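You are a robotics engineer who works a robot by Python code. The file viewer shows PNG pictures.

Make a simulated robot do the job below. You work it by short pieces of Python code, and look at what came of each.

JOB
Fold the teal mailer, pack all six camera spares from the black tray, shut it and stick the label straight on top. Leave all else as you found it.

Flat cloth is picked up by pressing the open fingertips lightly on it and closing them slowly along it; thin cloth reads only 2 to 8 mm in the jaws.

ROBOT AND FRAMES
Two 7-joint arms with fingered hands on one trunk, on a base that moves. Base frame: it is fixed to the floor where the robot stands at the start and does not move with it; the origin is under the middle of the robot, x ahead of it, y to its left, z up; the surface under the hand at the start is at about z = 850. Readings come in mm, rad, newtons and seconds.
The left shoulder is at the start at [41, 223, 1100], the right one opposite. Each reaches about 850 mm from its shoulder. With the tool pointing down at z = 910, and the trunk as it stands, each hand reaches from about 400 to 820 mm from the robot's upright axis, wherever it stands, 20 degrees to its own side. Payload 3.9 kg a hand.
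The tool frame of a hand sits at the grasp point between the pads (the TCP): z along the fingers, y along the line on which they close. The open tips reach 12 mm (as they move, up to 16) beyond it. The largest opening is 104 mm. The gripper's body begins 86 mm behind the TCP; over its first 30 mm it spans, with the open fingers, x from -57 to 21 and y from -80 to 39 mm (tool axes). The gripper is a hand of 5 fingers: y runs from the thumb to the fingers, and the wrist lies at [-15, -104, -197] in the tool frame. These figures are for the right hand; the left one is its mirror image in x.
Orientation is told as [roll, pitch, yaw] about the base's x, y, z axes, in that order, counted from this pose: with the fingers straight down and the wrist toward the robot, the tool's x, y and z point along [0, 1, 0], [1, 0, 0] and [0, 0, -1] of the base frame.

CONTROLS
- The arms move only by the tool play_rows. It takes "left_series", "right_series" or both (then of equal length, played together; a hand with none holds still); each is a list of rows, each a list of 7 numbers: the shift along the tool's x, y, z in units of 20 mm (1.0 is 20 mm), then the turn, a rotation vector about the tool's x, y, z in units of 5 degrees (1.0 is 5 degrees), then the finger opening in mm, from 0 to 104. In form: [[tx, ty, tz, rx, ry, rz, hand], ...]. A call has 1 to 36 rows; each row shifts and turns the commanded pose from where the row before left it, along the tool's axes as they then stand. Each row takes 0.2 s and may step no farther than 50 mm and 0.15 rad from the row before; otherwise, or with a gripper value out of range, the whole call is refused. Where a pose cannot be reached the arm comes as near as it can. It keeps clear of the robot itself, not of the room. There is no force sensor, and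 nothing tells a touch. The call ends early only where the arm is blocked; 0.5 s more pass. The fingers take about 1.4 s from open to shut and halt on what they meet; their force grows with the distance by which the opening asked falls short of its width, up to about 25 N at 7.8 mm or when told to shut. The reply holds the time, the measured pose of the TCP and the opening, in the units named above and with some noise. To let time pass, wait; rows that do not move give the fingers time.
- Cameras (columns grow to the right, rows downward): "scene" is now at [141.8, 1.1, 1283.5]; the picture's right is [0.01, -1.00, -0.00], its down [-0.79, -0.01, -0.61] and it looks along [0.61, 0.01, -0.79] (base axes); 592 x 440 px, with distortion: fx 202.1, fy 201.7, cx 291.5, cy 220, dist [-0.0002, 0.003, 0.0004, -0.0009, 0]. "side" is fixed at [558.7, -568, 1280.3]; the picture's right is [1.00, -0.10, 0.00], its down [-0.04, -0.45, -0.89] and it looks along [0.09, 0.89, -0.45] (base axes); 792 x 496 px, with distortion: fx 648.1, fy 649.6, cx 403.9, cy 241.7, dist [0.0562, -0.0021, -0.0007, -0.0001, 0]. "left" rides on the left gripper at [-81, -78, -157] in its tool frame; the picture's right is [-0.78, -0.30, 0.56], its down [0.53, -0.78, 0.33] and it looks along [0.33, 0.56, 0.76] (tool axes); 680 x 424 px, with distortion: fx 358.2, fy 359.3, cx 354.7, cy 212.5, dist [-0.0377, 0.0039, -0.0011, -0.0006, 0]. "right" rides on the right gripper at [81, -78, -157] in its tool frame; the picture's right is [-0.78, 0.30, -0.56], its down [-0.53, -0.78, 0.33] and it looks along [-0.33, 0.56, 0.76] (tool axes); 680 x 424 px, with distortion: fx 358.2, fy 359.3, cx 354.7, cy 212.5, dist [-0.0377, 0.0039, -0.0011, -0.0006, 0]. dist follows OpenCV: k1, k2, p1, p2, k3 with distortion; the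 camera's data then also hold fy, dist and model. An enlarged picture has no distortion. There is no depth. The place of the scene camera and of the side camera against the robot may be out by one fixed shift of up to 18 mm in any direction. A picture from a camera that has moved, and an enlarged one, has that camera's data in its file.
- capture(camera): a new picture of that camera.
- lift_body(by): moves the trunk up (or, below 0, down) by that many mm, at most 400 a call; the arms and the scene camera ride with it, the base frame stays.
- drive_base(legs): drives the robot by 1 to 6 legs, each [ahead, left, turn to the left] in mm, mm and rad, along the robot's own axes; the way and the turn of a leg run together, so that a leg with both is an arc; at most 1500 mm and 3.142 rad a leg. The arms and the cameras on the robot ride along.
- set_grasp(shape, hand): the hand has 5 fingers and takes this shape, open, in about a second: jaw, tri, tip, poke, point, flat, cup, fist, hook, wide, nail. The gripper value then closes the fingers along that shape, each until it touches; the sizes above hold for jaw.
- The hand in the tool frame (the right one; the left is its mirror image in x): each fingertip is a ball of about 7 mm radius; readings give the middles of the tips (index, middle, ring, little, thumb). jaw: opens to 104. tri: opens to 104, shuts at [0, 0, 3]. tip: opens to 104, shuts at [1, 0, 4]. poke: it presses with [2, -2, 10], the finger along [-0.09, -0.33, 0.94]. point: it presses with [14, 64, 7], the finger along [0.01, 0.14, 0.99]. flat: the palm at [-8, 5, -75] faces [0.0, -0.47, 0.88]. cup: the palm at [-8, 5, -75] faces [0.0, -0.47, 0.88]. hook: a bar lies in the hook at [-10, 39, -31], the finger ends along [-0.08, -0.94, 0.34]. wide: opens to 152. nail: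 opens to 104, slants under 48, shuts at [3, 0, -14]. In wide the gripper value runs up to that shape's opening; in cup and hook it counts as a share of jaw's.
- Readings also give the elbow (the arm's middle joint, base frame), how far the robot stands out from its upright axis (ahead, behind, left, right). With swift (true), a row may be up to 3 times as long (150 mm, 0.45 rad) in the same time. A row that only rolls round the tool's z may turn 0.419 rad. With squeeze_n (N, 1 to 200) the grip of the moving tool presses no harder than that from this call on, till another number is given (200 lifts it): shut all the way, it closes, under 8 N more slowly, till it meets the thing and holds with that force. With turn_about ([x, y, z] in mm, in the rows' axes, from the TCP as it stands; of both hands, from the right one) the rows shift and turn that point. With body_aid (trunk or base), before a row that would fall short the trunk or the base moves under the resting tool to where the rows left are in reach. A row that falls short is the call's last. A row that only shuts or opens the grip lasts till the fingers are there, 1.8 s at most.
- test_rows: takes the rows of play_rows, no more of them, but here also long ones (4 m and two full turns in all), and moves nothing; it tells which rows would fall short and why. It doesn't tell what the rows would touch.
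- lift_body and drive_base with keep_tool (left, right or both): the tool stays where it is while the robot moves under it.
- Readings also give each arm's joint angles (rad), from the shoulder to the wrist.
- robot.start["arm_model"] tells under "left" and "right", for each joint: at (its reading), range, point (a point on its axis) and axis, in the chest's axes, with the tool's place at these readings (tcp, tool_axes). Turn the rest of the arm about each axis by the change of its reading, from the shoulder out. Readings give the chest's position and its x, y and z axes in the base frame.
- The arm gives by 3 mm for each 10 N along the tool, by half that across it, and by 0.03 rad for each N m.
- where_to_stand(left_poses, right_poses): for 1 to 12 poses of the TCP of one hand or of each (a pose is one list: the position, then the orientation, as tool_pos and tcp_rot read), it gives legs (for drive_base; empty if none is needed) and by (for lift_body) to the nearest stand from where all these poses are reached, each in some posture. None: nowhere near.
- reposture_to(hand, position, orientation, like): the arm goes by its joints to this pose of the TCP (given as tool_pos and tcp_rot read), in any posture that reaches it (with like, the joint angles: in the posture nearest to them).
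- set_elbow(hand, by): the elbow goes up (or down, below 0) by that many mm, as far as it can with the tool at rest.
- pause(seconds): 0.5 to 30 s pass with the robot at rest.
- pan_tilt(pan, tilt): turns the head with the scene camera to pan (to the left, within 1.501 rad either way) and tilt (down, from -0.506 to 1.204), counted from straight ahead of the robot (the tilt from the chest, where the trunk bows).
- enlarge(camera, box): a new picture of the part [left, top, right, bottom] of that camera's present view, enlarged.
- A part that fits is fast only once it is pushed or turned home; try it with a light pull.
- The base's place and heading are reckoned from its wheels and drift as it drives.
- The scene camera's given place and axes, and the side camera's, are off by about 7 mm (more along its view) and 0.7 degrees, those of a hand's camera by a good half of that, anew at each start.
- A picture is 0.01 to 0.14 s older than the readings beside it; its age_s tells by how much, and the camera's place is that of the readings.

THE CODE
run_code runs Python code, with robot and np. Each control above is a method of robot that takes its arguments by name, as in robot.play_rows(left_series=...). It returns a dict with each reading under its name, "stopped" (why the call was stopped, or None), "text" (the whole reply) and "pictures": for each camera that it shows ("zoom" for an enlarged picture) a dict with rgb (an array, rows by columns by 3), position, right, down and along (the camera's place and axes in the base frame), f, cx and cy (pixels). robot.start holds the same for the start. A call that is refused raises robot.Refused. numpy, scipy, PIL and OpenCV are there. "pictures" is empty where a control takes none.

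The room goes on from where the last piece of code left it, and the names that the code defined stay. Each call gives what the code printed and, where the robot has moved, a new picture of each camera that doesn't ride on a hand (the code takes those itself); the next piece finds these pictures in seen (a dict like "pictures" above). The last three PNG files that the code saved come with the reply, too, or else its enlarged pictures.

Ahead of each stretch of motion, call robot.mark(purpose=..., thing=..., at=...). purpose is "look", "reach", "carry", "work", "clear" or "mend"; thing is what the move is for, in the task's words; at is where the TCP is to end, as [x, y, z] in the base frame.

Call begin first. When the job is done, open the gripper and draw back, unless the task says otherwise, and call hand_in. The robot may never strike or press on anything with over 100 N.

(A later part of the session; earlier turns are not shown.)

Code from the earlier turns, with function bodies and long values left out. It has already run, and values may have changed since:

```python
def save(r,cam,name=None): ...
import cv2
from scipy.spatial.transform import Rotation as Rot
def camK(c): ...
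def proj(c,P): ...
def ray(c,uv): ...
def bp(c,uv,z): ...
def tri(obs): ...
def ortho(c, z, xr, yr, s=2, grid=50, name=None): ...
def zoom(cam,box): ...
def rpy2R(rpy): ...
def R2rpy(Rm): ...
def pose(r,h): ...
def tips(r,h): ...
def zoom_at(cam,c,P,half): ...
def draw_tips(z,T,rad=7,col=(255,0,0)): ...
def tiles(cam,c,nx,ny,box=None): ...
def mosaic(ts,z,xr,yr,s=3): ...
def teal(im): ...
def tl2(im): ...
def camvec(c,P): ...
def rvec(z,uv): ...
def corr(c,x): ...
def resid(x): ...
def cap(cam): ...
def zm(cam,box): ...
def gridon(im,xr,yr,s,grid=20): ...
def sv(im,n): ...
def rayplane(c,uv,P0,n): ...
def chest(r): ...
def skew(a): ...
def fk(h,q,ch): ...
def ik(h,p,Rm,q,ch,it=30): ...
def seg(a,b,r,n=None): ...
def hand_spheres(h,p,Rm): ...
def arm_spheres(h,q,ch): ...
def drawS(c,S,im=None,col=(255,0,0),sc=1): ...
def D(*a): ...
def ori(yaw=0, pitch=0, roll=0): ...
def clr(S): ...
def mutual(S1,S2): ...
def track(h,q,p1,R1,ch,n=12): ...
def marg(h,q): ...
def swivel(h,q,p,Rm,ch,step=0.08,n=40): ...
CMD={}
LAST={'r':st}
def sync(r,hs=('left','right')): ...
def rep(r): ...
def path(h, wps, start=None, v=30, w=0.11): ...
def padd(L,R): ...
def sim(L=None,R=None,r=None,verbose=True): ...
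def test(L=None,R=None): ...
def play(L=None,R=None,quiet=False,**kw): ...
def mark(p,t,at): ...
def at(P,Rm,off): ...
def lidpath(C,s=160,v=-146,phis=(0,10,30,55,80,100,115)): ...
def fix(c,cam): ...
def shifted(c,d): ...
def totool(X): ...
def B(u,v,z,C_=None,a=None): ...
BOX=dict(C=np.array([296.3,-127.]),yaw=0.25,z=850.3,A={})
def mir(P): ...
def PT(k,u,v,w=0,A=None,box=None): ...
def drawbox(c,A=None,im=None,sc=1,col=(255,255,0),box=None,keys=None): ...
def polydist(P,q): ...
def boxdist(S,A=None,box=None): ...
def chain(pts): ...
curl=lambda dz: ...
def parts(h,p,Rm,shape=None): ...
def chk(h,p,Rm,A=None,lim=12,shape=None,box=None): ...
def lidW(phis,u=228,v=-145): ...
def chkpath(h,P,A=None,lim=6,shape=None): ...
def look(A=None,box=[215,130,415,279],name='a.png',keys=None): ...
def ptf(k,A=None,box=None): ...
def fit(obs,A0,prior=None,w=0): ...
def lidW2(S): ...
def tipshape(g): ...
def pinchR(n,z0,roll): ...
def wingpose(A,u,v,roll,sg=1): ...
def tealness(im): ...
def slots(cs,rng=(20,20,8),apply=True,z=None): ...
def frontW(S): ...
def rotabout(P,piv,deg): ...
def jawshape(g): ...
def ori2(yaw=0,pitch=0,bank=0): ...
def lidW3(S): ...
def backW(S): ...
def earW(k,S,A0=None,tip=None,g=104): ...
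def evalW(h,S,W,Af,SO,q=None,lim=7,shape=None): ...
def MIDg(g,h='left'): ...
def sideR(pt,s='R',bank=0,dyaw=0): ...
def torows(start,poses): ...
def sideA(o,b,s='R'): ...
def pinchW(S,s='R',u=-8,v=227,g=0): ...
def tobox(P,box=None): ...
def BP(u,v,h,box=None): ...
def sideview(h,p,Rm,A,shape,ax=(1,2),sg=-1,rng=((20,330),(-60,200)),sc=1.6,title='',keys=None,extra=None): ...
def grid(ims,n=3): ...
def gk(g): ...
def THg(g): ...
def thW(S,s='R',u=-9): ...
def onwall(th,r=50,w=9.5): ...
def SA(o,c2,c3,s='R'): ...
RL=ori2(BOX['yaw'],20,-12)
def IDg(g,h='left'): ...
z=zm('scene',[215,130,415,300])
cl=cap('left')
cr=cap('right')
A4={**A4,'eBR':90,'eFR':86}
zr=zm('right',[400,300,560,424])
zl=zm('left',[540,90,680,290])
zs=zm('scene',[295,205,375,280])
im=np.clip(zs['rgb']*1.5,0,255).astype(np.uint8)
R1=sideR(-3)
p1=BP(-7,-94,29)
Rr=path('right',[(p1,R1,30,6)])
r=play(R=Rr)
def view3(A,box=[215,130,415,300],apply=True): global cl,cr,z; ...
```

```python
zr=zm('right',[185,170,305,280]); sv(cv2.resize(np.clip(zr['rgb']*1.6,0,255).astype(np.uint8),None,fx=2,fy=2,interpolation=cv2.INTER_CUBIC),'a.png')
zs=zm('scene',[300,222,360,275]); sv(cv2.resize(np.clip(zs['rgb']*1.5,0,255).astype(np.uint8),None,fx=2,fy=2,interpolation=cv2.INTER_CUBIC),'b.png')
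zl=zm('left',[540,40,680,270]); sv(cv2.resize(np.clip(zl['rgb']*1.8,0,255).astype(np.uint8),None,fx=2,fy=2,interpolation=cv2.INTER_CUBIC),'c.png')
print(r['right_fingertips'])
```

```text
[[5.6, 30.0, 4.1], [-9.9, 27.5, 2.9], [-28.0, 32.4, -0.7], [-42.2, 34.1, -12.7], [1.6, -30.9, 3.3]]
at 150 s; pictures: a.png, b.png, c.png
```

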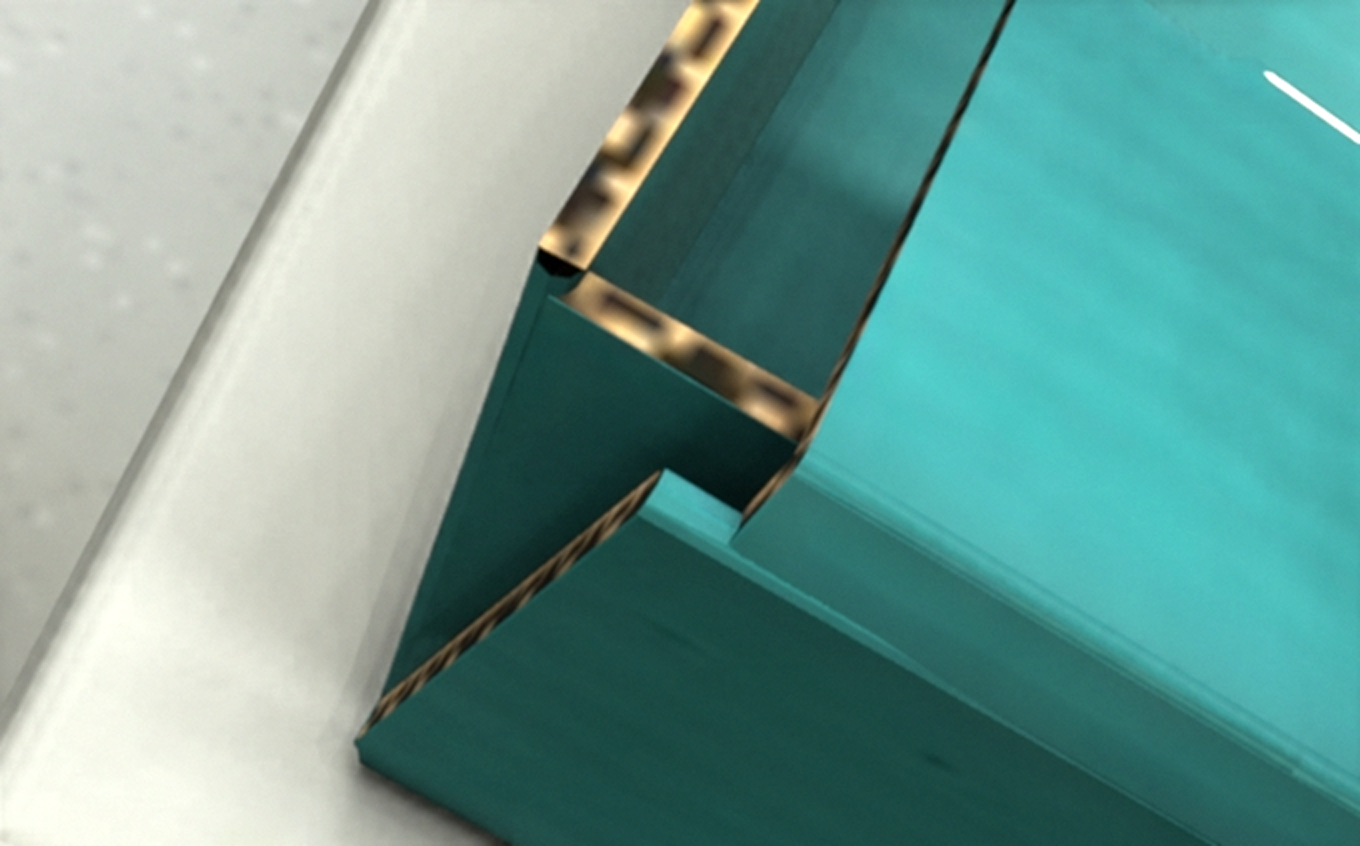

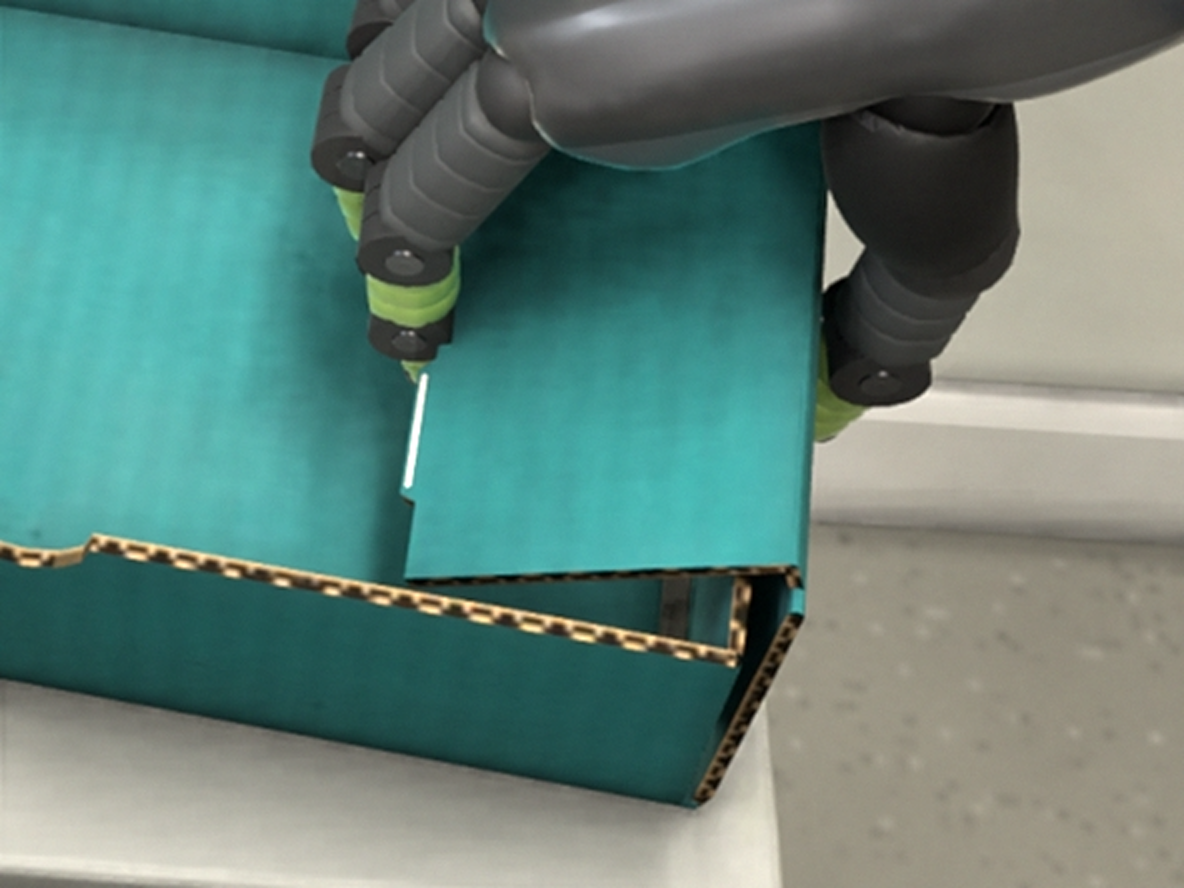

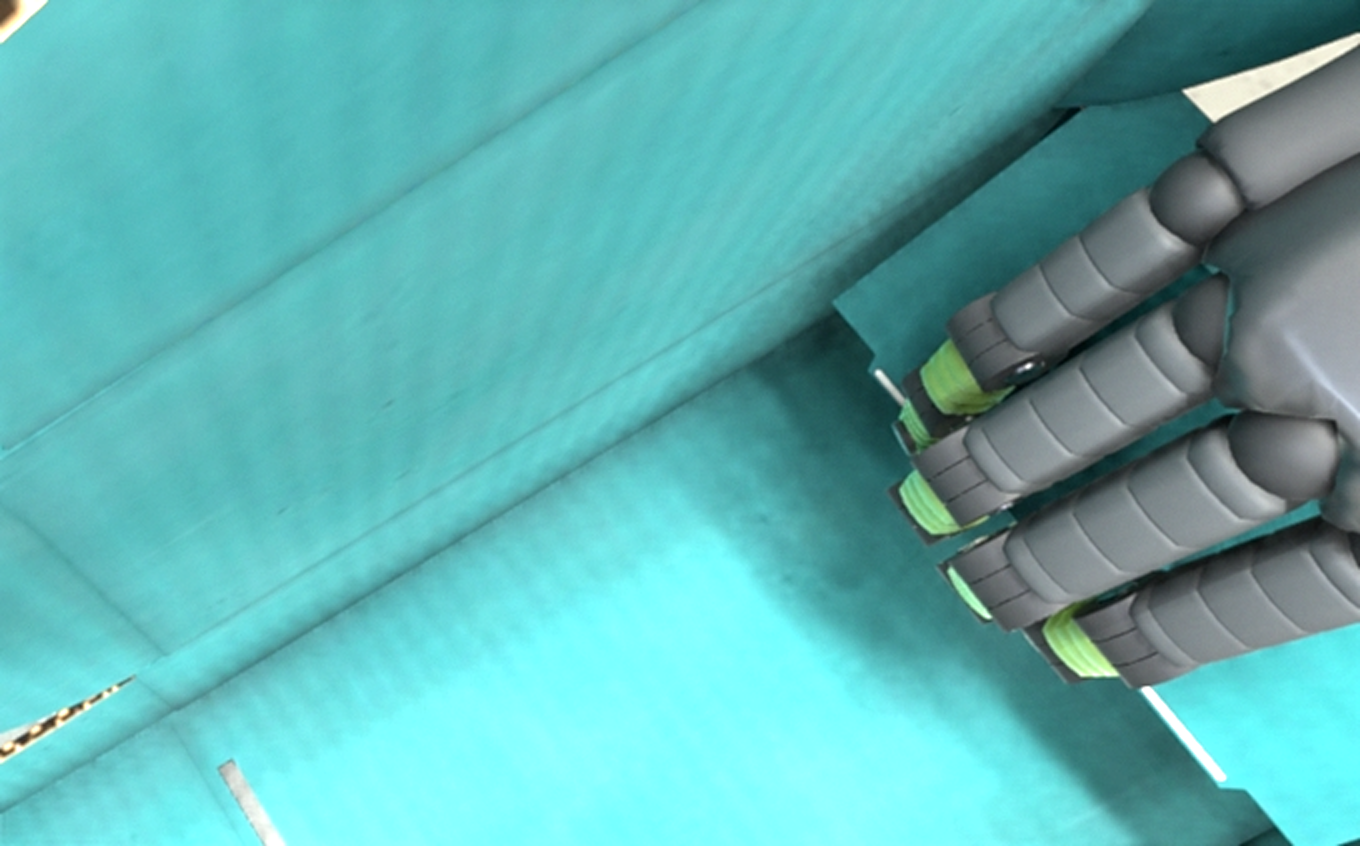

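```python
obs=[(zr,2,[('oR',-75,-177.7,640,512),('oR',-75,-113.3,362,760),('sR',-71,-177.7,735,543),('sR',-71,-184.3,805,458),('front',-138.5,-110.3,540,243)]),
     (zs,2,[('iR',-68,-247,405,577),('sR',-71,-184.3,797,567),('oR',-75,-177.7,803,615),('oR',-75,-113.3,703,803),('front',-138.5,-110.3,737,665)]),
     (cr,2,[('iR',-68,-247,580,328)])]
A5=fit(obs,{'oR':85,'sR':35,'iR':85,'front':82,'dx':0,'dy':0,'dz':0,'dyaw':0},prior={'dx':2,'dy':2,'dz':1,'dyaw':1},w=-1.35)
for k,u,v in [('oR',-75,-177.7),('sR',-71,-184.3),('iR',-68,-247),('eFR',-133,-155),('eFR',-136.5,-110.3)]:
    print(k,tobox(PT(k,u,v,0,{**A5,'dx':0,'dy':0,'dz':0,'dyaw':0,'eFR':88})).round(1))
im=cv2.resize(np.clip(zr['rgb']*1.6,0,255).astype(np.uint8),None,fx=2,fy=2,interpolation=cv2.INTER_CUBIC)
sv(drawbox(zr,{**A5,'eFR':88},im=im,sc=2,keys=['oR','sR','iR','eFR','front']),'a.png')
im=cv2.resize(np.clip(zs['rgb']*1.5,0,255).astype(np.uint8),None,fx=2,fy=2,interpolation=cv2.INTER_CUBIC)
sv(drawbox(zs,{**A5,'eFR':88},im=im,sc=2,keys=['oR','sR','iR','eFR','front']),'b.png')
```

```text
{'oR': 85.8, 'sR': 25.0, 'iR': 98.1, 'front': 80.4, 'dx': 1.5, 'dy': 1.7, 'dz': 1.2, 'dyaw': -0.3} rms 0.63 max 1.9
oR [[ -75.  -118.    64.2]]
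sR [[ -71.  -115.7   70.4]]
iR [[-68.  -60.8  40.1]]
eFR [[ -39.4 -111.9   66.1]]
eFR [[ -84.  -110.3   62.1]]
at 150 s; pictures: a.png, b.png
```

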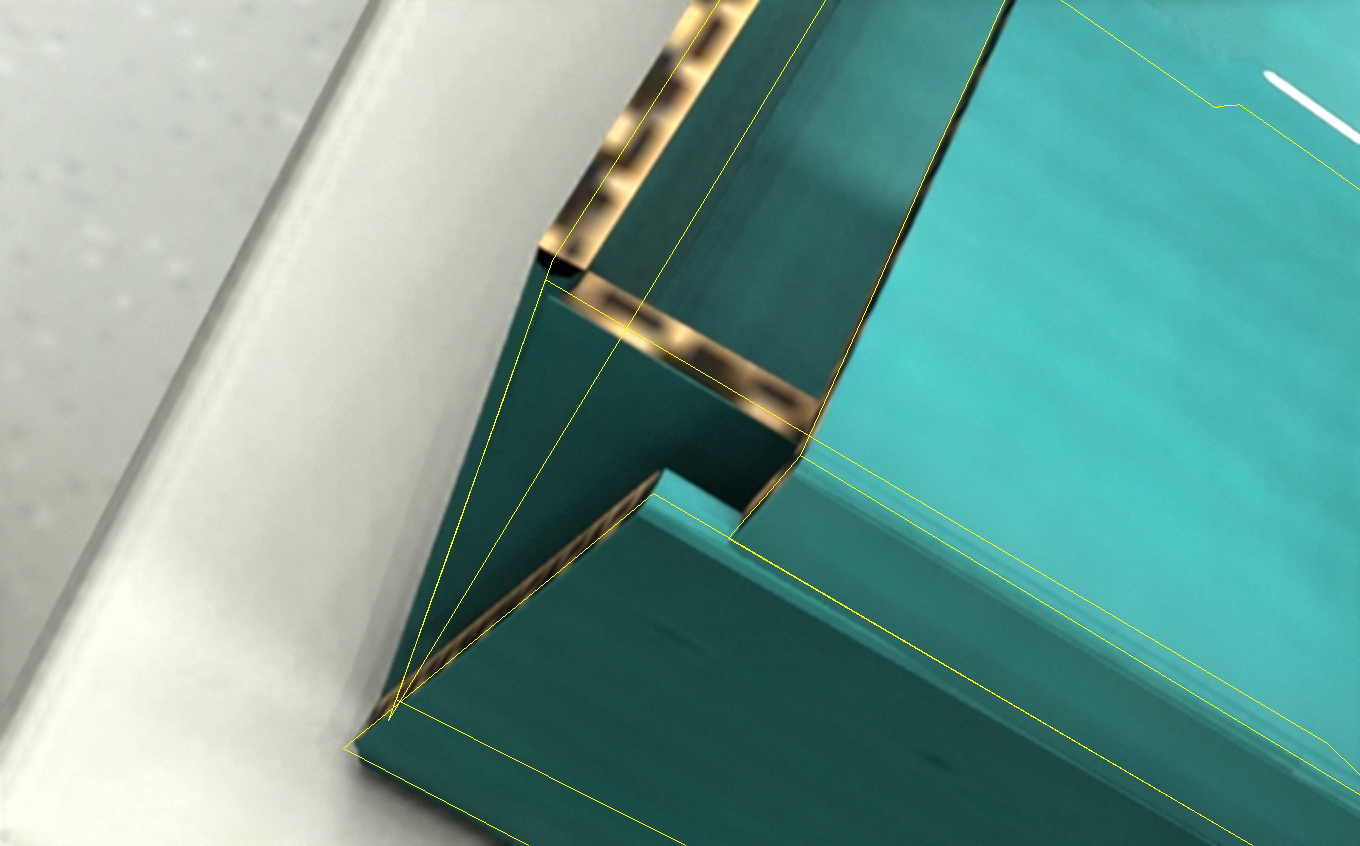

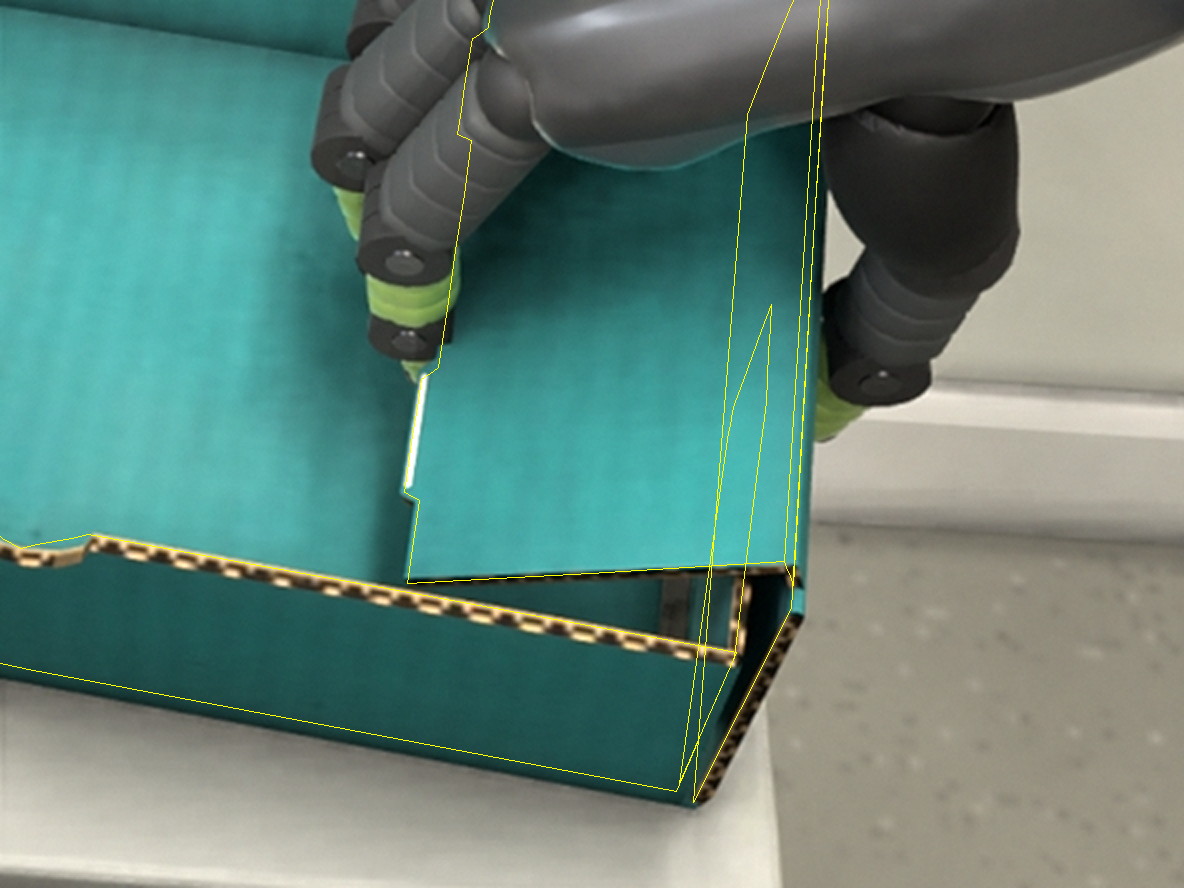

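```python
print(tobox(CMD['right'][0]).round(1))
p1=BP(-7,-104,31)
Rr=path('right',[(p1,sideR(-3),0,5),(None,None,0,2)])
mark('work','press the right inner wall of the mailer out against the ears',p1)
r=play(R=Rr,squeeze_n=200)
view3({**A4,'back':86,'front':82,'oR':90,'sR':50,'iR':115})
```

```text
[[-10.4 -92.3  29. ]]
t 152.6 stopped None
  left [ 356.3   -2.5 1001.2] err [ 0.3 -1.2 -1.5] [ 0.1 -0.2  0.2] g 83.5 q [1.42, 0.54, -1.15, 1.48, 1.35, -1.51, 0.68] clr (155, 412, 194)
  right [ 267.8 -229.8  882.2] err [ 1.1 -1.3  0.4] [-0.3 -0.1  0.4] g 27.8 q [0.75, 0.69, -0.69, 1.81, 1.4, -1.34, -0.64] clr (515, 482, 93)
base pose [ 278.7 -136.3  -10.1] score 10.0
R tips [[1.0, -76.0, 30.0], [16.0, -79.0, 30.0], [33.0, -72.0, 33.0], [49.0, -69.0, 45.0], [5.0, -112.0, 28.0]]
L tips [[97.0, 133.0, 132.0], [99.0, 150.0, 128.0], [101.0, 167.0, 128.0], [107.0, 185.0, 139.0], [5.0, 150.0, 164.0]]
at 153 s; pictures: scene, side, a.png, b.png, c.png
```

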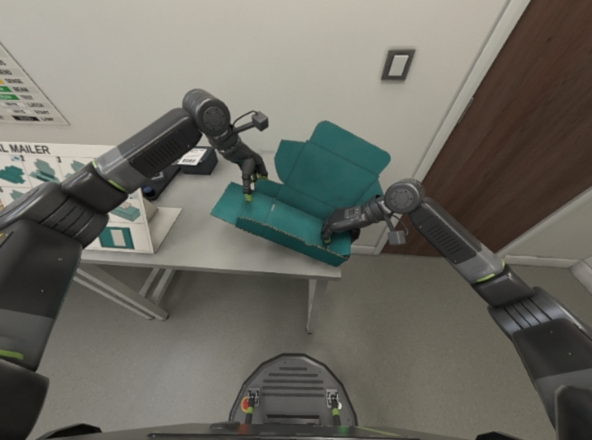

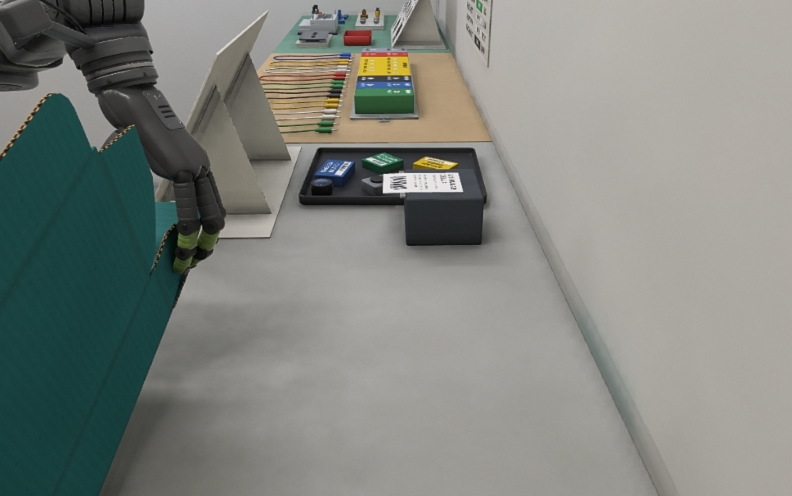

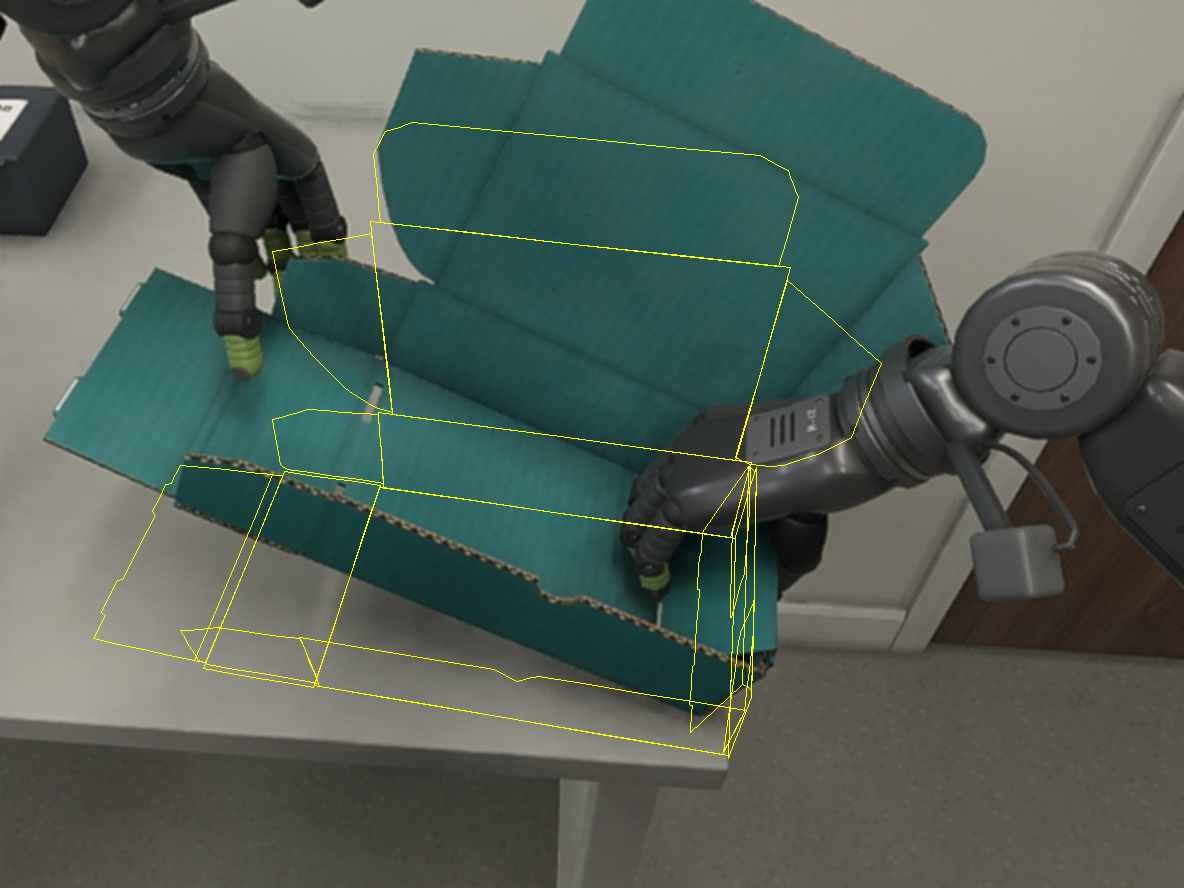

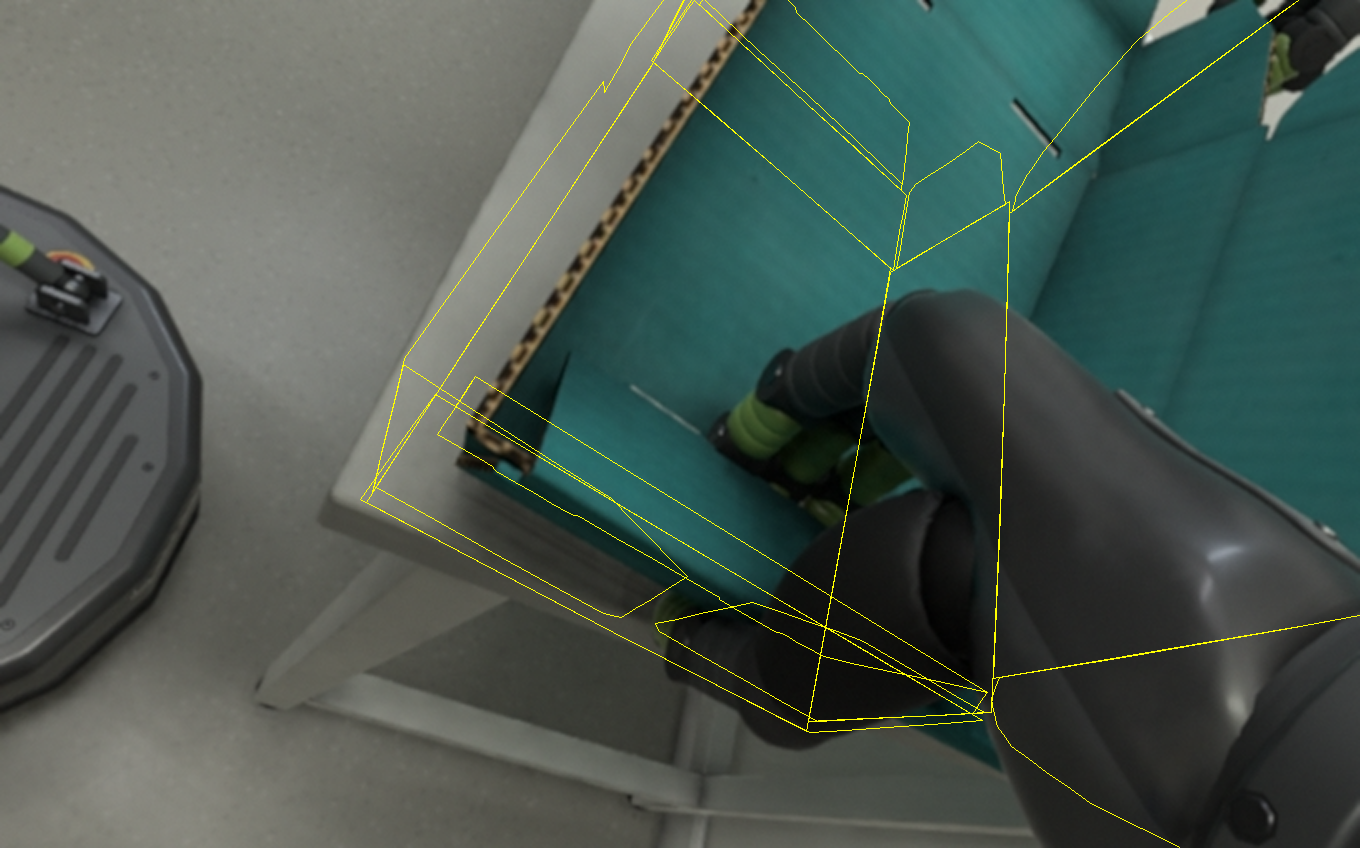

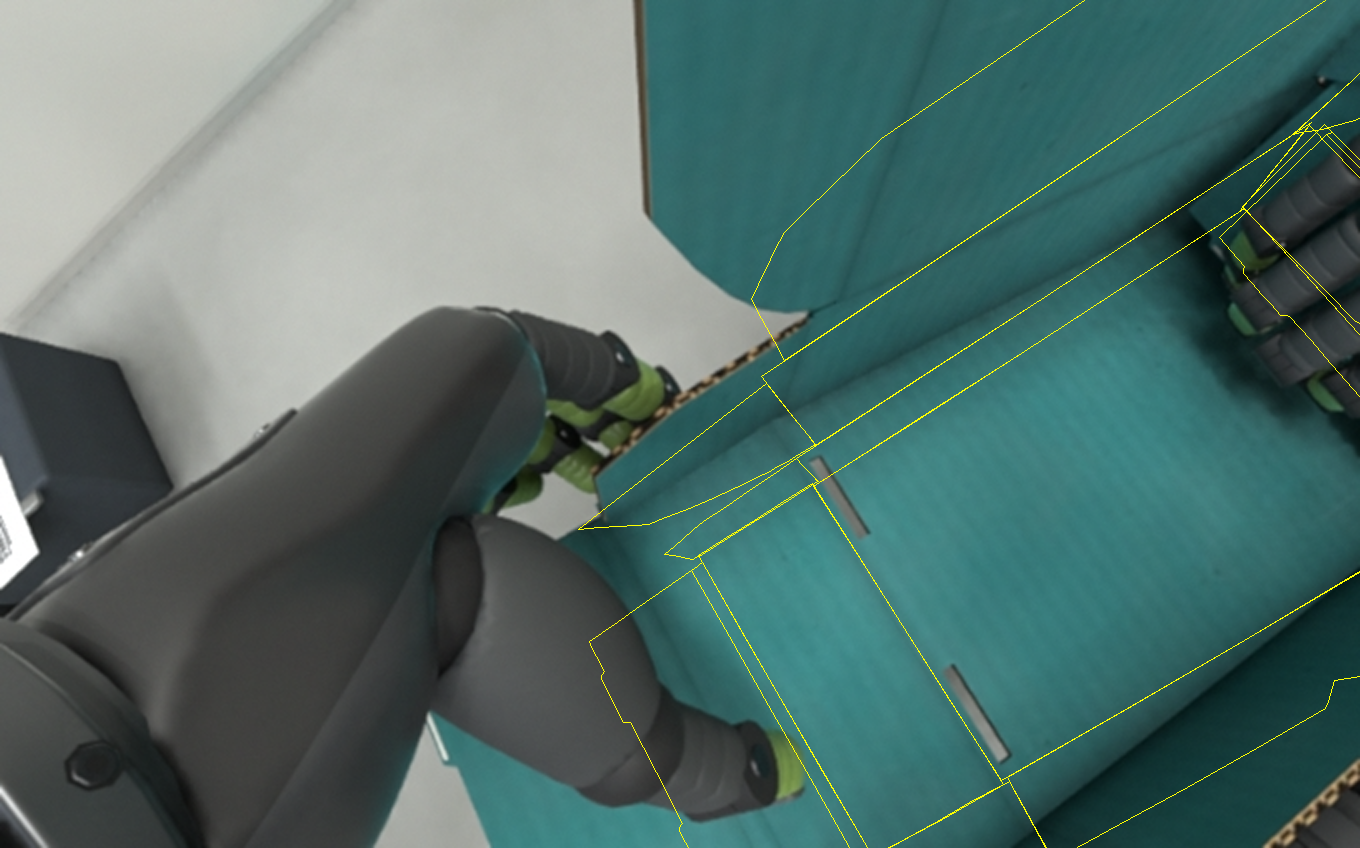

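```python
BOX['C']=np.array([293.6,-127.8]); BOX['yaw']=-11.1
obs=[(z,2,[('iL',68,247,156,268),('iL',-68,247,44,438),('eFL',-120.5,179,186,456),('eBL',120.5,179,289,262),('lid',282.5,101.3,548,51),('lid',282.5,-101.3,927,242),('wL',256,156.5,416,50),('oR',-75,-177.7,775,660),('front',-138.5,-110.3,752,670)]),
     (cl,2,[('base',54,106.65,815,459),('base',24,106.65,866,535),('base',-24,106.65,949,667),('base',-54,106.65,1005,762),('iR',68,-247,1190,208)]),
     (cr,2,[('iR',-68,-247,570,352),('oR',-75,-177.7,460,462),('front',-138.5,-110.3,472,428),('base',54,106.65,1058,155),('base',24,106.65,1014,100)])]
A6=fit(obs,{'dx':0,'dy':0,'dz':35,'dyaw':0,'tx':18,'ty':0,'oR':88,'sR':45,'iR':100,'front':85,'back':85,'lid':0,'oL':0,'eBL':0,'wL':0},prior={k:60 for k in ['dx','dy','dz','dyaw','tx','ty']})
A6={**A6,'eBR':90,'eFR':90}
zz=zm('scene',[200,100,410,290])
sv(drawbox(zz,A6,sc=2),'a.png'); sv(drawbox(cr,A6,sc=2),'b.png')
Rm,t=ptf('base',A6); print('R tips in tilted box',((tips(r,'right')-t)@Rm).round(1)); print('L tips',((tips(r,'left')-t)@Rm).round(1))
print('corners',[PT('base',u,v,0,A6).round(1) for u in(-73.5,73.5) for v in (-113.3,113.3)])
sv(sideview('right',*pose(r,'right'),A6,'j28',sc=2.2,rng=((-260,220),(-30,260)),extra=[('left',*pose(r,'left'),'j84')]),'c.png')
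```

```text
{'dx': -0.4, 'dy': -5.3, 'dz': 55.8, 'dyaw': 0.7, 'tx': 22.0, 'ty': 1.5, 'oR': 89.8, 'sR': 33.0, 'iR': 117.4, 'front': 83.6, 'back': 94.3, 'lid': -11.4, 'oL': 1.5, 'eBL': 1.2, 'wL': -2.9} rms 1.98 max 9.4
R tips in tilted box [[ -11.9  -85.8    6.7]
 [   3.3  -87.8    7.5]
 [  20.3  -80.2    8.8]
 [  35.8  -72.7   18.4]
 [  -7.3 -120.2   18.3]]
L tips [[ 81.  147.7  25. ]
 [ 82.6 161.7  15.1]
 [ 84.8 177.6   8. ]
 [ 90.2 198.1  11.9]
 [-12.5 174.4  46.3]]
corners [array([ 200.9, -223. ,  866.1]), array([241. , -16.7, 951. ]), array([ 345.4, -249.5,  862.2]), array([385.5, -43.2, 947.1])]
at 153 s; pictures: a.png, b.png, c.png
```

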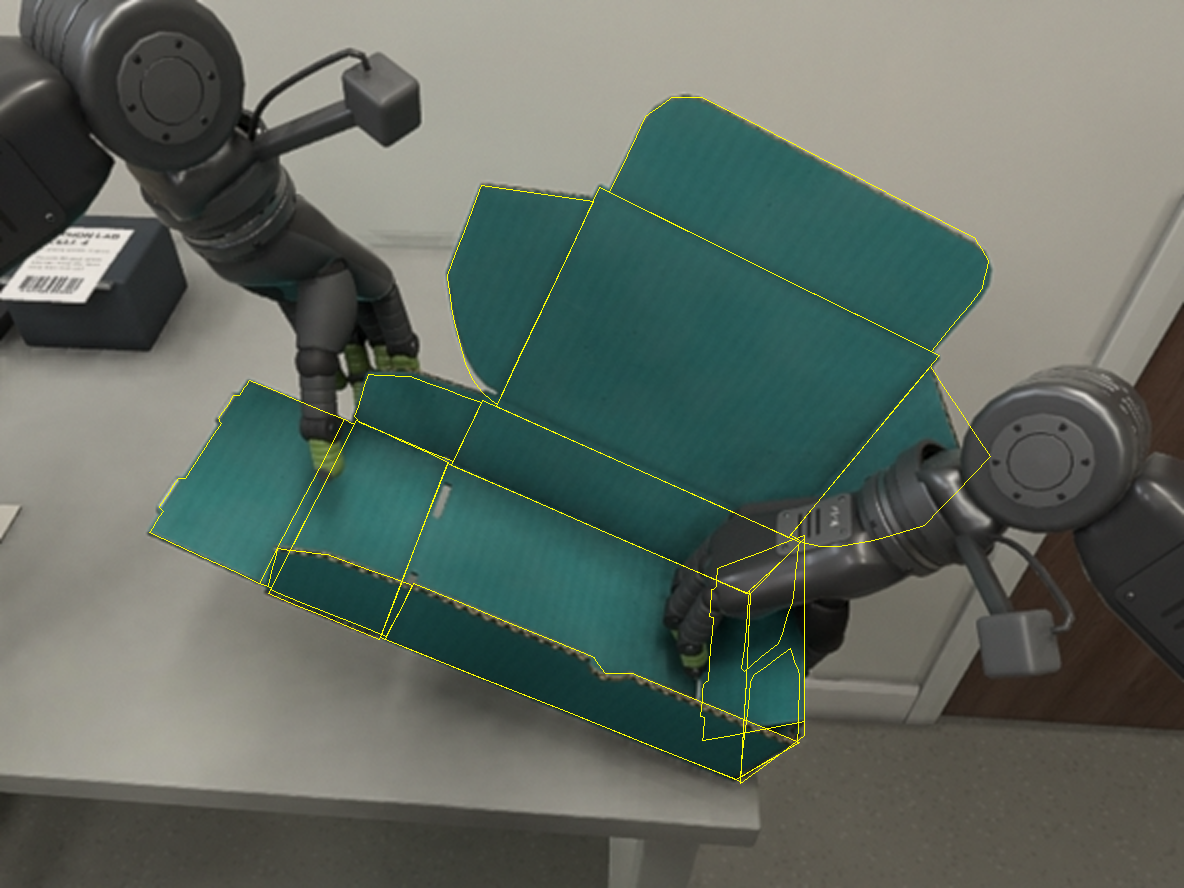

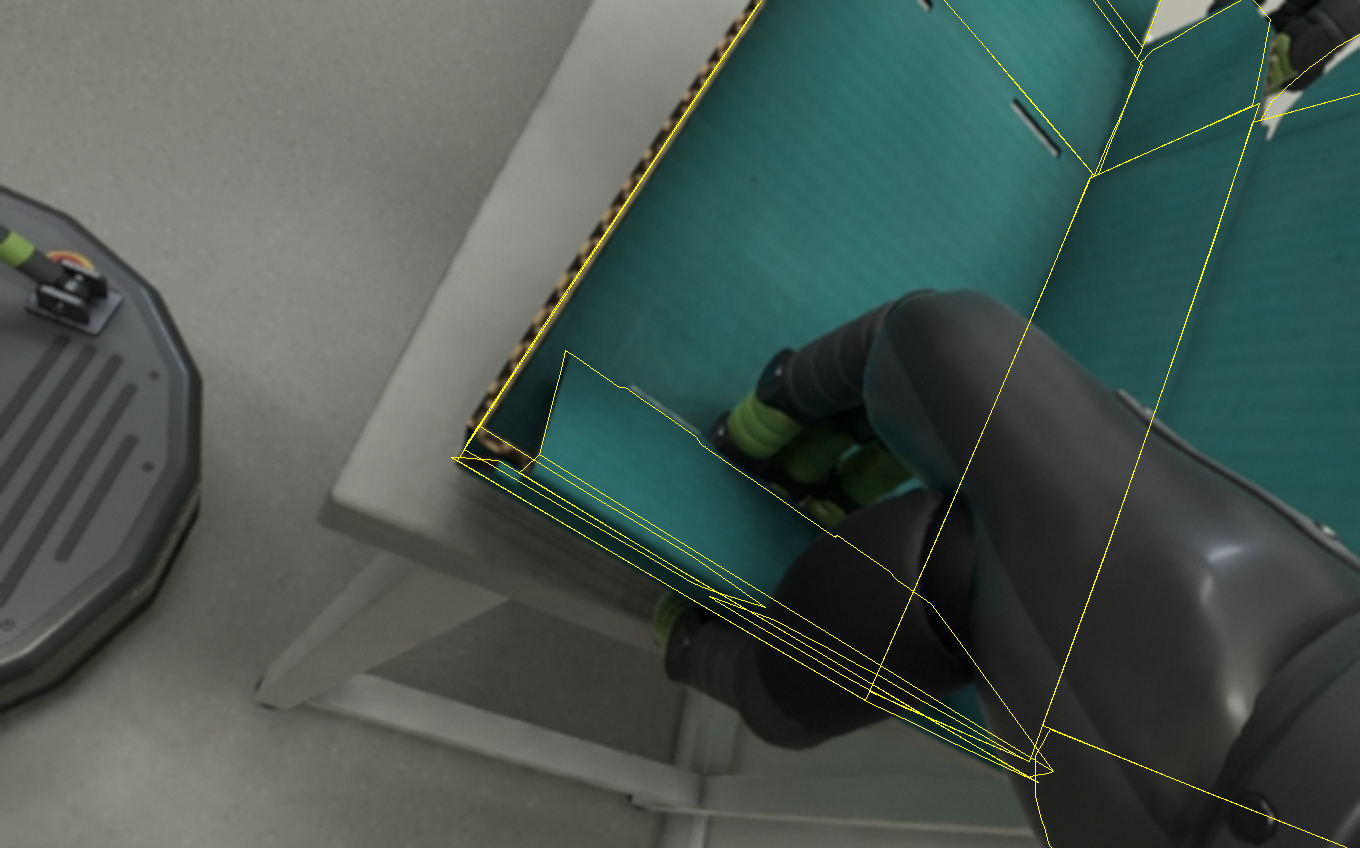

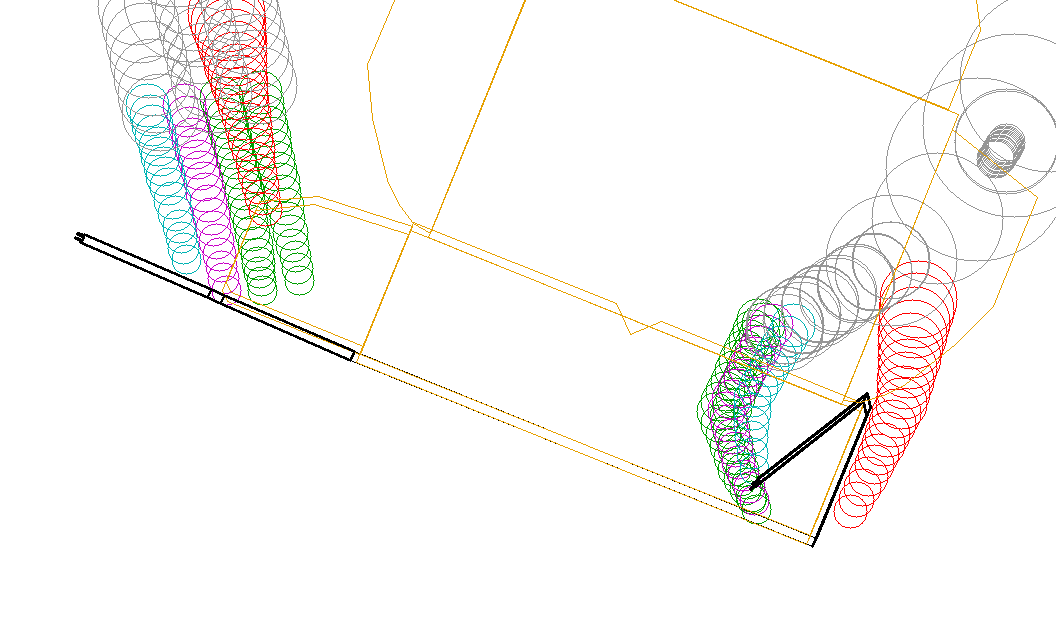

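```python
Rb,tb=ptf('base',A6)
pr,Rr0=pose(r,'right')
NB={'C':np.array([296.,-110.]),'yaw':-10.4,'z':850.8,'A':{**BOX['A']}}
Rn,tn=ptf('base',None,NB)
pn=tn+Rn@Rb.T@(pr-tb)+[0,0,-0.5]; RRn=Rn@Rb.T@Rr0
print(pn,R2rpy(RRn),tobox(pn,NB))
Rr=path('right',[(pn,RRn,0,8)])
g=78; RH=ori(NB['yaw'],17)
def Lp(u,v,h,Rm,g): return at(BP(u,v,h,NB),Rm,MIDg(g))
print(tobox(tips(r,'left'),NB).round())
WL=[(CMD['left'][0]+Rn@[6,38,12],RL,84,3),(Lp(62,186,135,RL,84),RL,84,3),(Lp(10,120,95,RH,82),RH,82,4),(Lp(-22,62,45,RH,g),RH,g,3),(Lp(-14,55,22,RH,g),RH,g,2)]
Lr=path('left',WL)
sim(L=Lr,R=Rr)
def boxat(pR,RR):
    Rm=RR@Rr0.T@Rb; t=pR+RR@Rr0.T@(tb-pr); e=Rot.from_matrix(Rm).as_euler('ZYX',degrees=True)
    return {**A6,'dx':t[0]-BOX['C'][0],'dy':t[1]-BOX['C'][1],'dz':t[2]-BOX['z'],'dyaw':e[0]-BOX['yaw'],'ty':e[1],'tx':e[2]}
for i,(p,Rm,gg) in enumerate(Lr):
    X=Rr[min(i,len(Rr)-1)]; A=boxat(X[0],X[1]); print(i,round(A['tx']),tobox(p+Rm@MIDg(gg),NB).round(),tobox(p+Rm@THg(gg),NB).round(),chk('left',p,Rm,{**A,'back':88,'lid':-5},8,gk(gg)))
```

```text
[ 270.878 -208.735  864.849] [-0.03   0.337  1.386] [[  -6.885 -101.648   14.049]]
[[ 84. 104. 132.]
 [ 86. 121. 128.]
 [ 88. 138. 128.]
 [ 94. 156. 139.]
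 [ -8. 121. 164.]]
sim rows 15 card,wall,table,jointmargin,err {'left': [142.0, 400.0, 92.0, 0.39, 0.0], 'right': [465.0, 471.0, 67.0, 0.42, 0.0]} mutual 36
0 20 [[ 88. 133. 134.]] [[ -4. 134. 171.]] ['index[18/18]-eBL 1', 'mid[21/21]-eBL 2']
1 18 [[ 90. 148. 139.]] [[ -2. 148. 176.]] ['index[18/18]-eBL 3', 'mid[21/21]-eBL 6']
2 14 [[ 90. 161. 141.]] [[ -2. 161. 178.]] []
3 11 [[ 84. 172. 141.]] [[ -8. 173. 177.]] []
4 7 [[ 73. 183. 138.]] [[-19. 183. 175.]] []
5 4 [[ 62. 186. 135.]] [[-30. 186. 172.]] []
6 1 [[ 50. 178. 129.]] [[-42. 177. 165.]] []
7 0 [[ 37. 162. 120.]] [[-56. 156. 153.]] []
8 0 [[ 23. 141. 108.]] [[-70. 131. 139.]] []
9 0 [[ 10. 120.  95.]] [[-82. 108. 125.]] []
10 0 [[-4. 98. 79.]] [[-95.  87. 108.]] []
11 0 [[-17.  76.  61.]] [[-106.   64.   90.]] []
12 0 [[-22.  62.  45.]] [[-110.   50.   73.]] []
13 0 [[-18.  57.  31.]] [[-107.   45.   59.]] []
14 0 [[-14.  55.  22.]] [[-102.   44.   50.]] ['thumb[17/20]-front 7']
at 153 s; pictures: none, as the robot has not moved
```

```python
BOX['C']=NB['C'].copy(); BOX['yaw']=NB['yaw']
for u in (-10,-6,-2,2): print(u,chk('left',Lp(u,68,10,RH,g),RH,{'front':89,'back':88},6,gk(g)))
WL=WL[:2]+[(Lp(10,125,95,RH,82),RH,82,4),(Lp(-20,75,45,RH,g),RH,g,3),(Lp(-12,68,19,RH,g),RH,g,2)]
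Lr=path('left',WL); sim(L=Lr,R=Rr)
mark('mend','mailer: lay it flat again and hold its base',pn)
r=play(L=Lr,R=Rr)
A7={'back':88,'lid':0,'front':84,'oR':90,'sR':33,'iR':117,'eBR':90,'eFR':90}
view3(A7)
```

```text
-10 ['index[18/18]-base 3', 'index-table 6', 'mid[21/21]-base 2', 'mid-table 5', 'ring[18/18]-base 5', 'thumb[13/20]-front 6']
-6 ['index[18/18]-base 3', 'index-table 6', 'mid[21/21]-base 2', 'mid-table 5', 'ring[18/18]-base 5', 'thumb[14/20]-front 2']
-2 ['index[18/18]-base 3', 'index-table 6', 'mid[21/21]-base 2', 'mid-table 5', 'ring[18/18]-base 5', 'thumb[14/20]-front -2']
2 ['index[18/18]-base 3', 'index-table 6', 'mid[21/21]-base 2', 'mid-table 5', 'ring[18/18]-base 5', 'thumb[14/20]-front -6']
sim rows 15 card,wall,table,jointmargin,err {'left': [142.0, 400.0, 89.0, 0.4, 0.0], 'right': [465.0, 471.0, 67.0, 0.42, 0.0]} mutual 46
t 156.1 stopped None
  left [254.  -45.7 885.5] err [ 1.7 -1.2 -1.6] [ 0.1  0.1 -0.1] g 79.7 q [1.25, 0.51, -1.36, 1.91, 0.96, -1.56, 1.15] clr (166, 519, 89)
  right [ 270.6 -208.6  867.8] err [-0.3  0.1  3. ] [ 0.3  0.2 -0.3] g 25.9 q [0.96, 0.51, -0.93, 1.73, 1.14, -1.6, -0.43] clr (466, 471, 72)
base pose [ 302.1 -112.   -12.1] score 7.7
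R tips [[-17.0, -86.0, 9.0], [-1.0, -87.0, 10.0], [16.0, -81.0, 12.0], [31.0, -74.0, 23.0], [-10.0, -120.0, 21.0]]
L tips [[-18.0, 49.0, 18.0], [-19.0, 68.0, 18.0], [-17.0, 84.0, 21.0], [-12.0, 99.0, 33.0], [-107.0, 53.0, 45.0]]
at 156 s; pictures: scene, side, a.png, b.png, c.png
```

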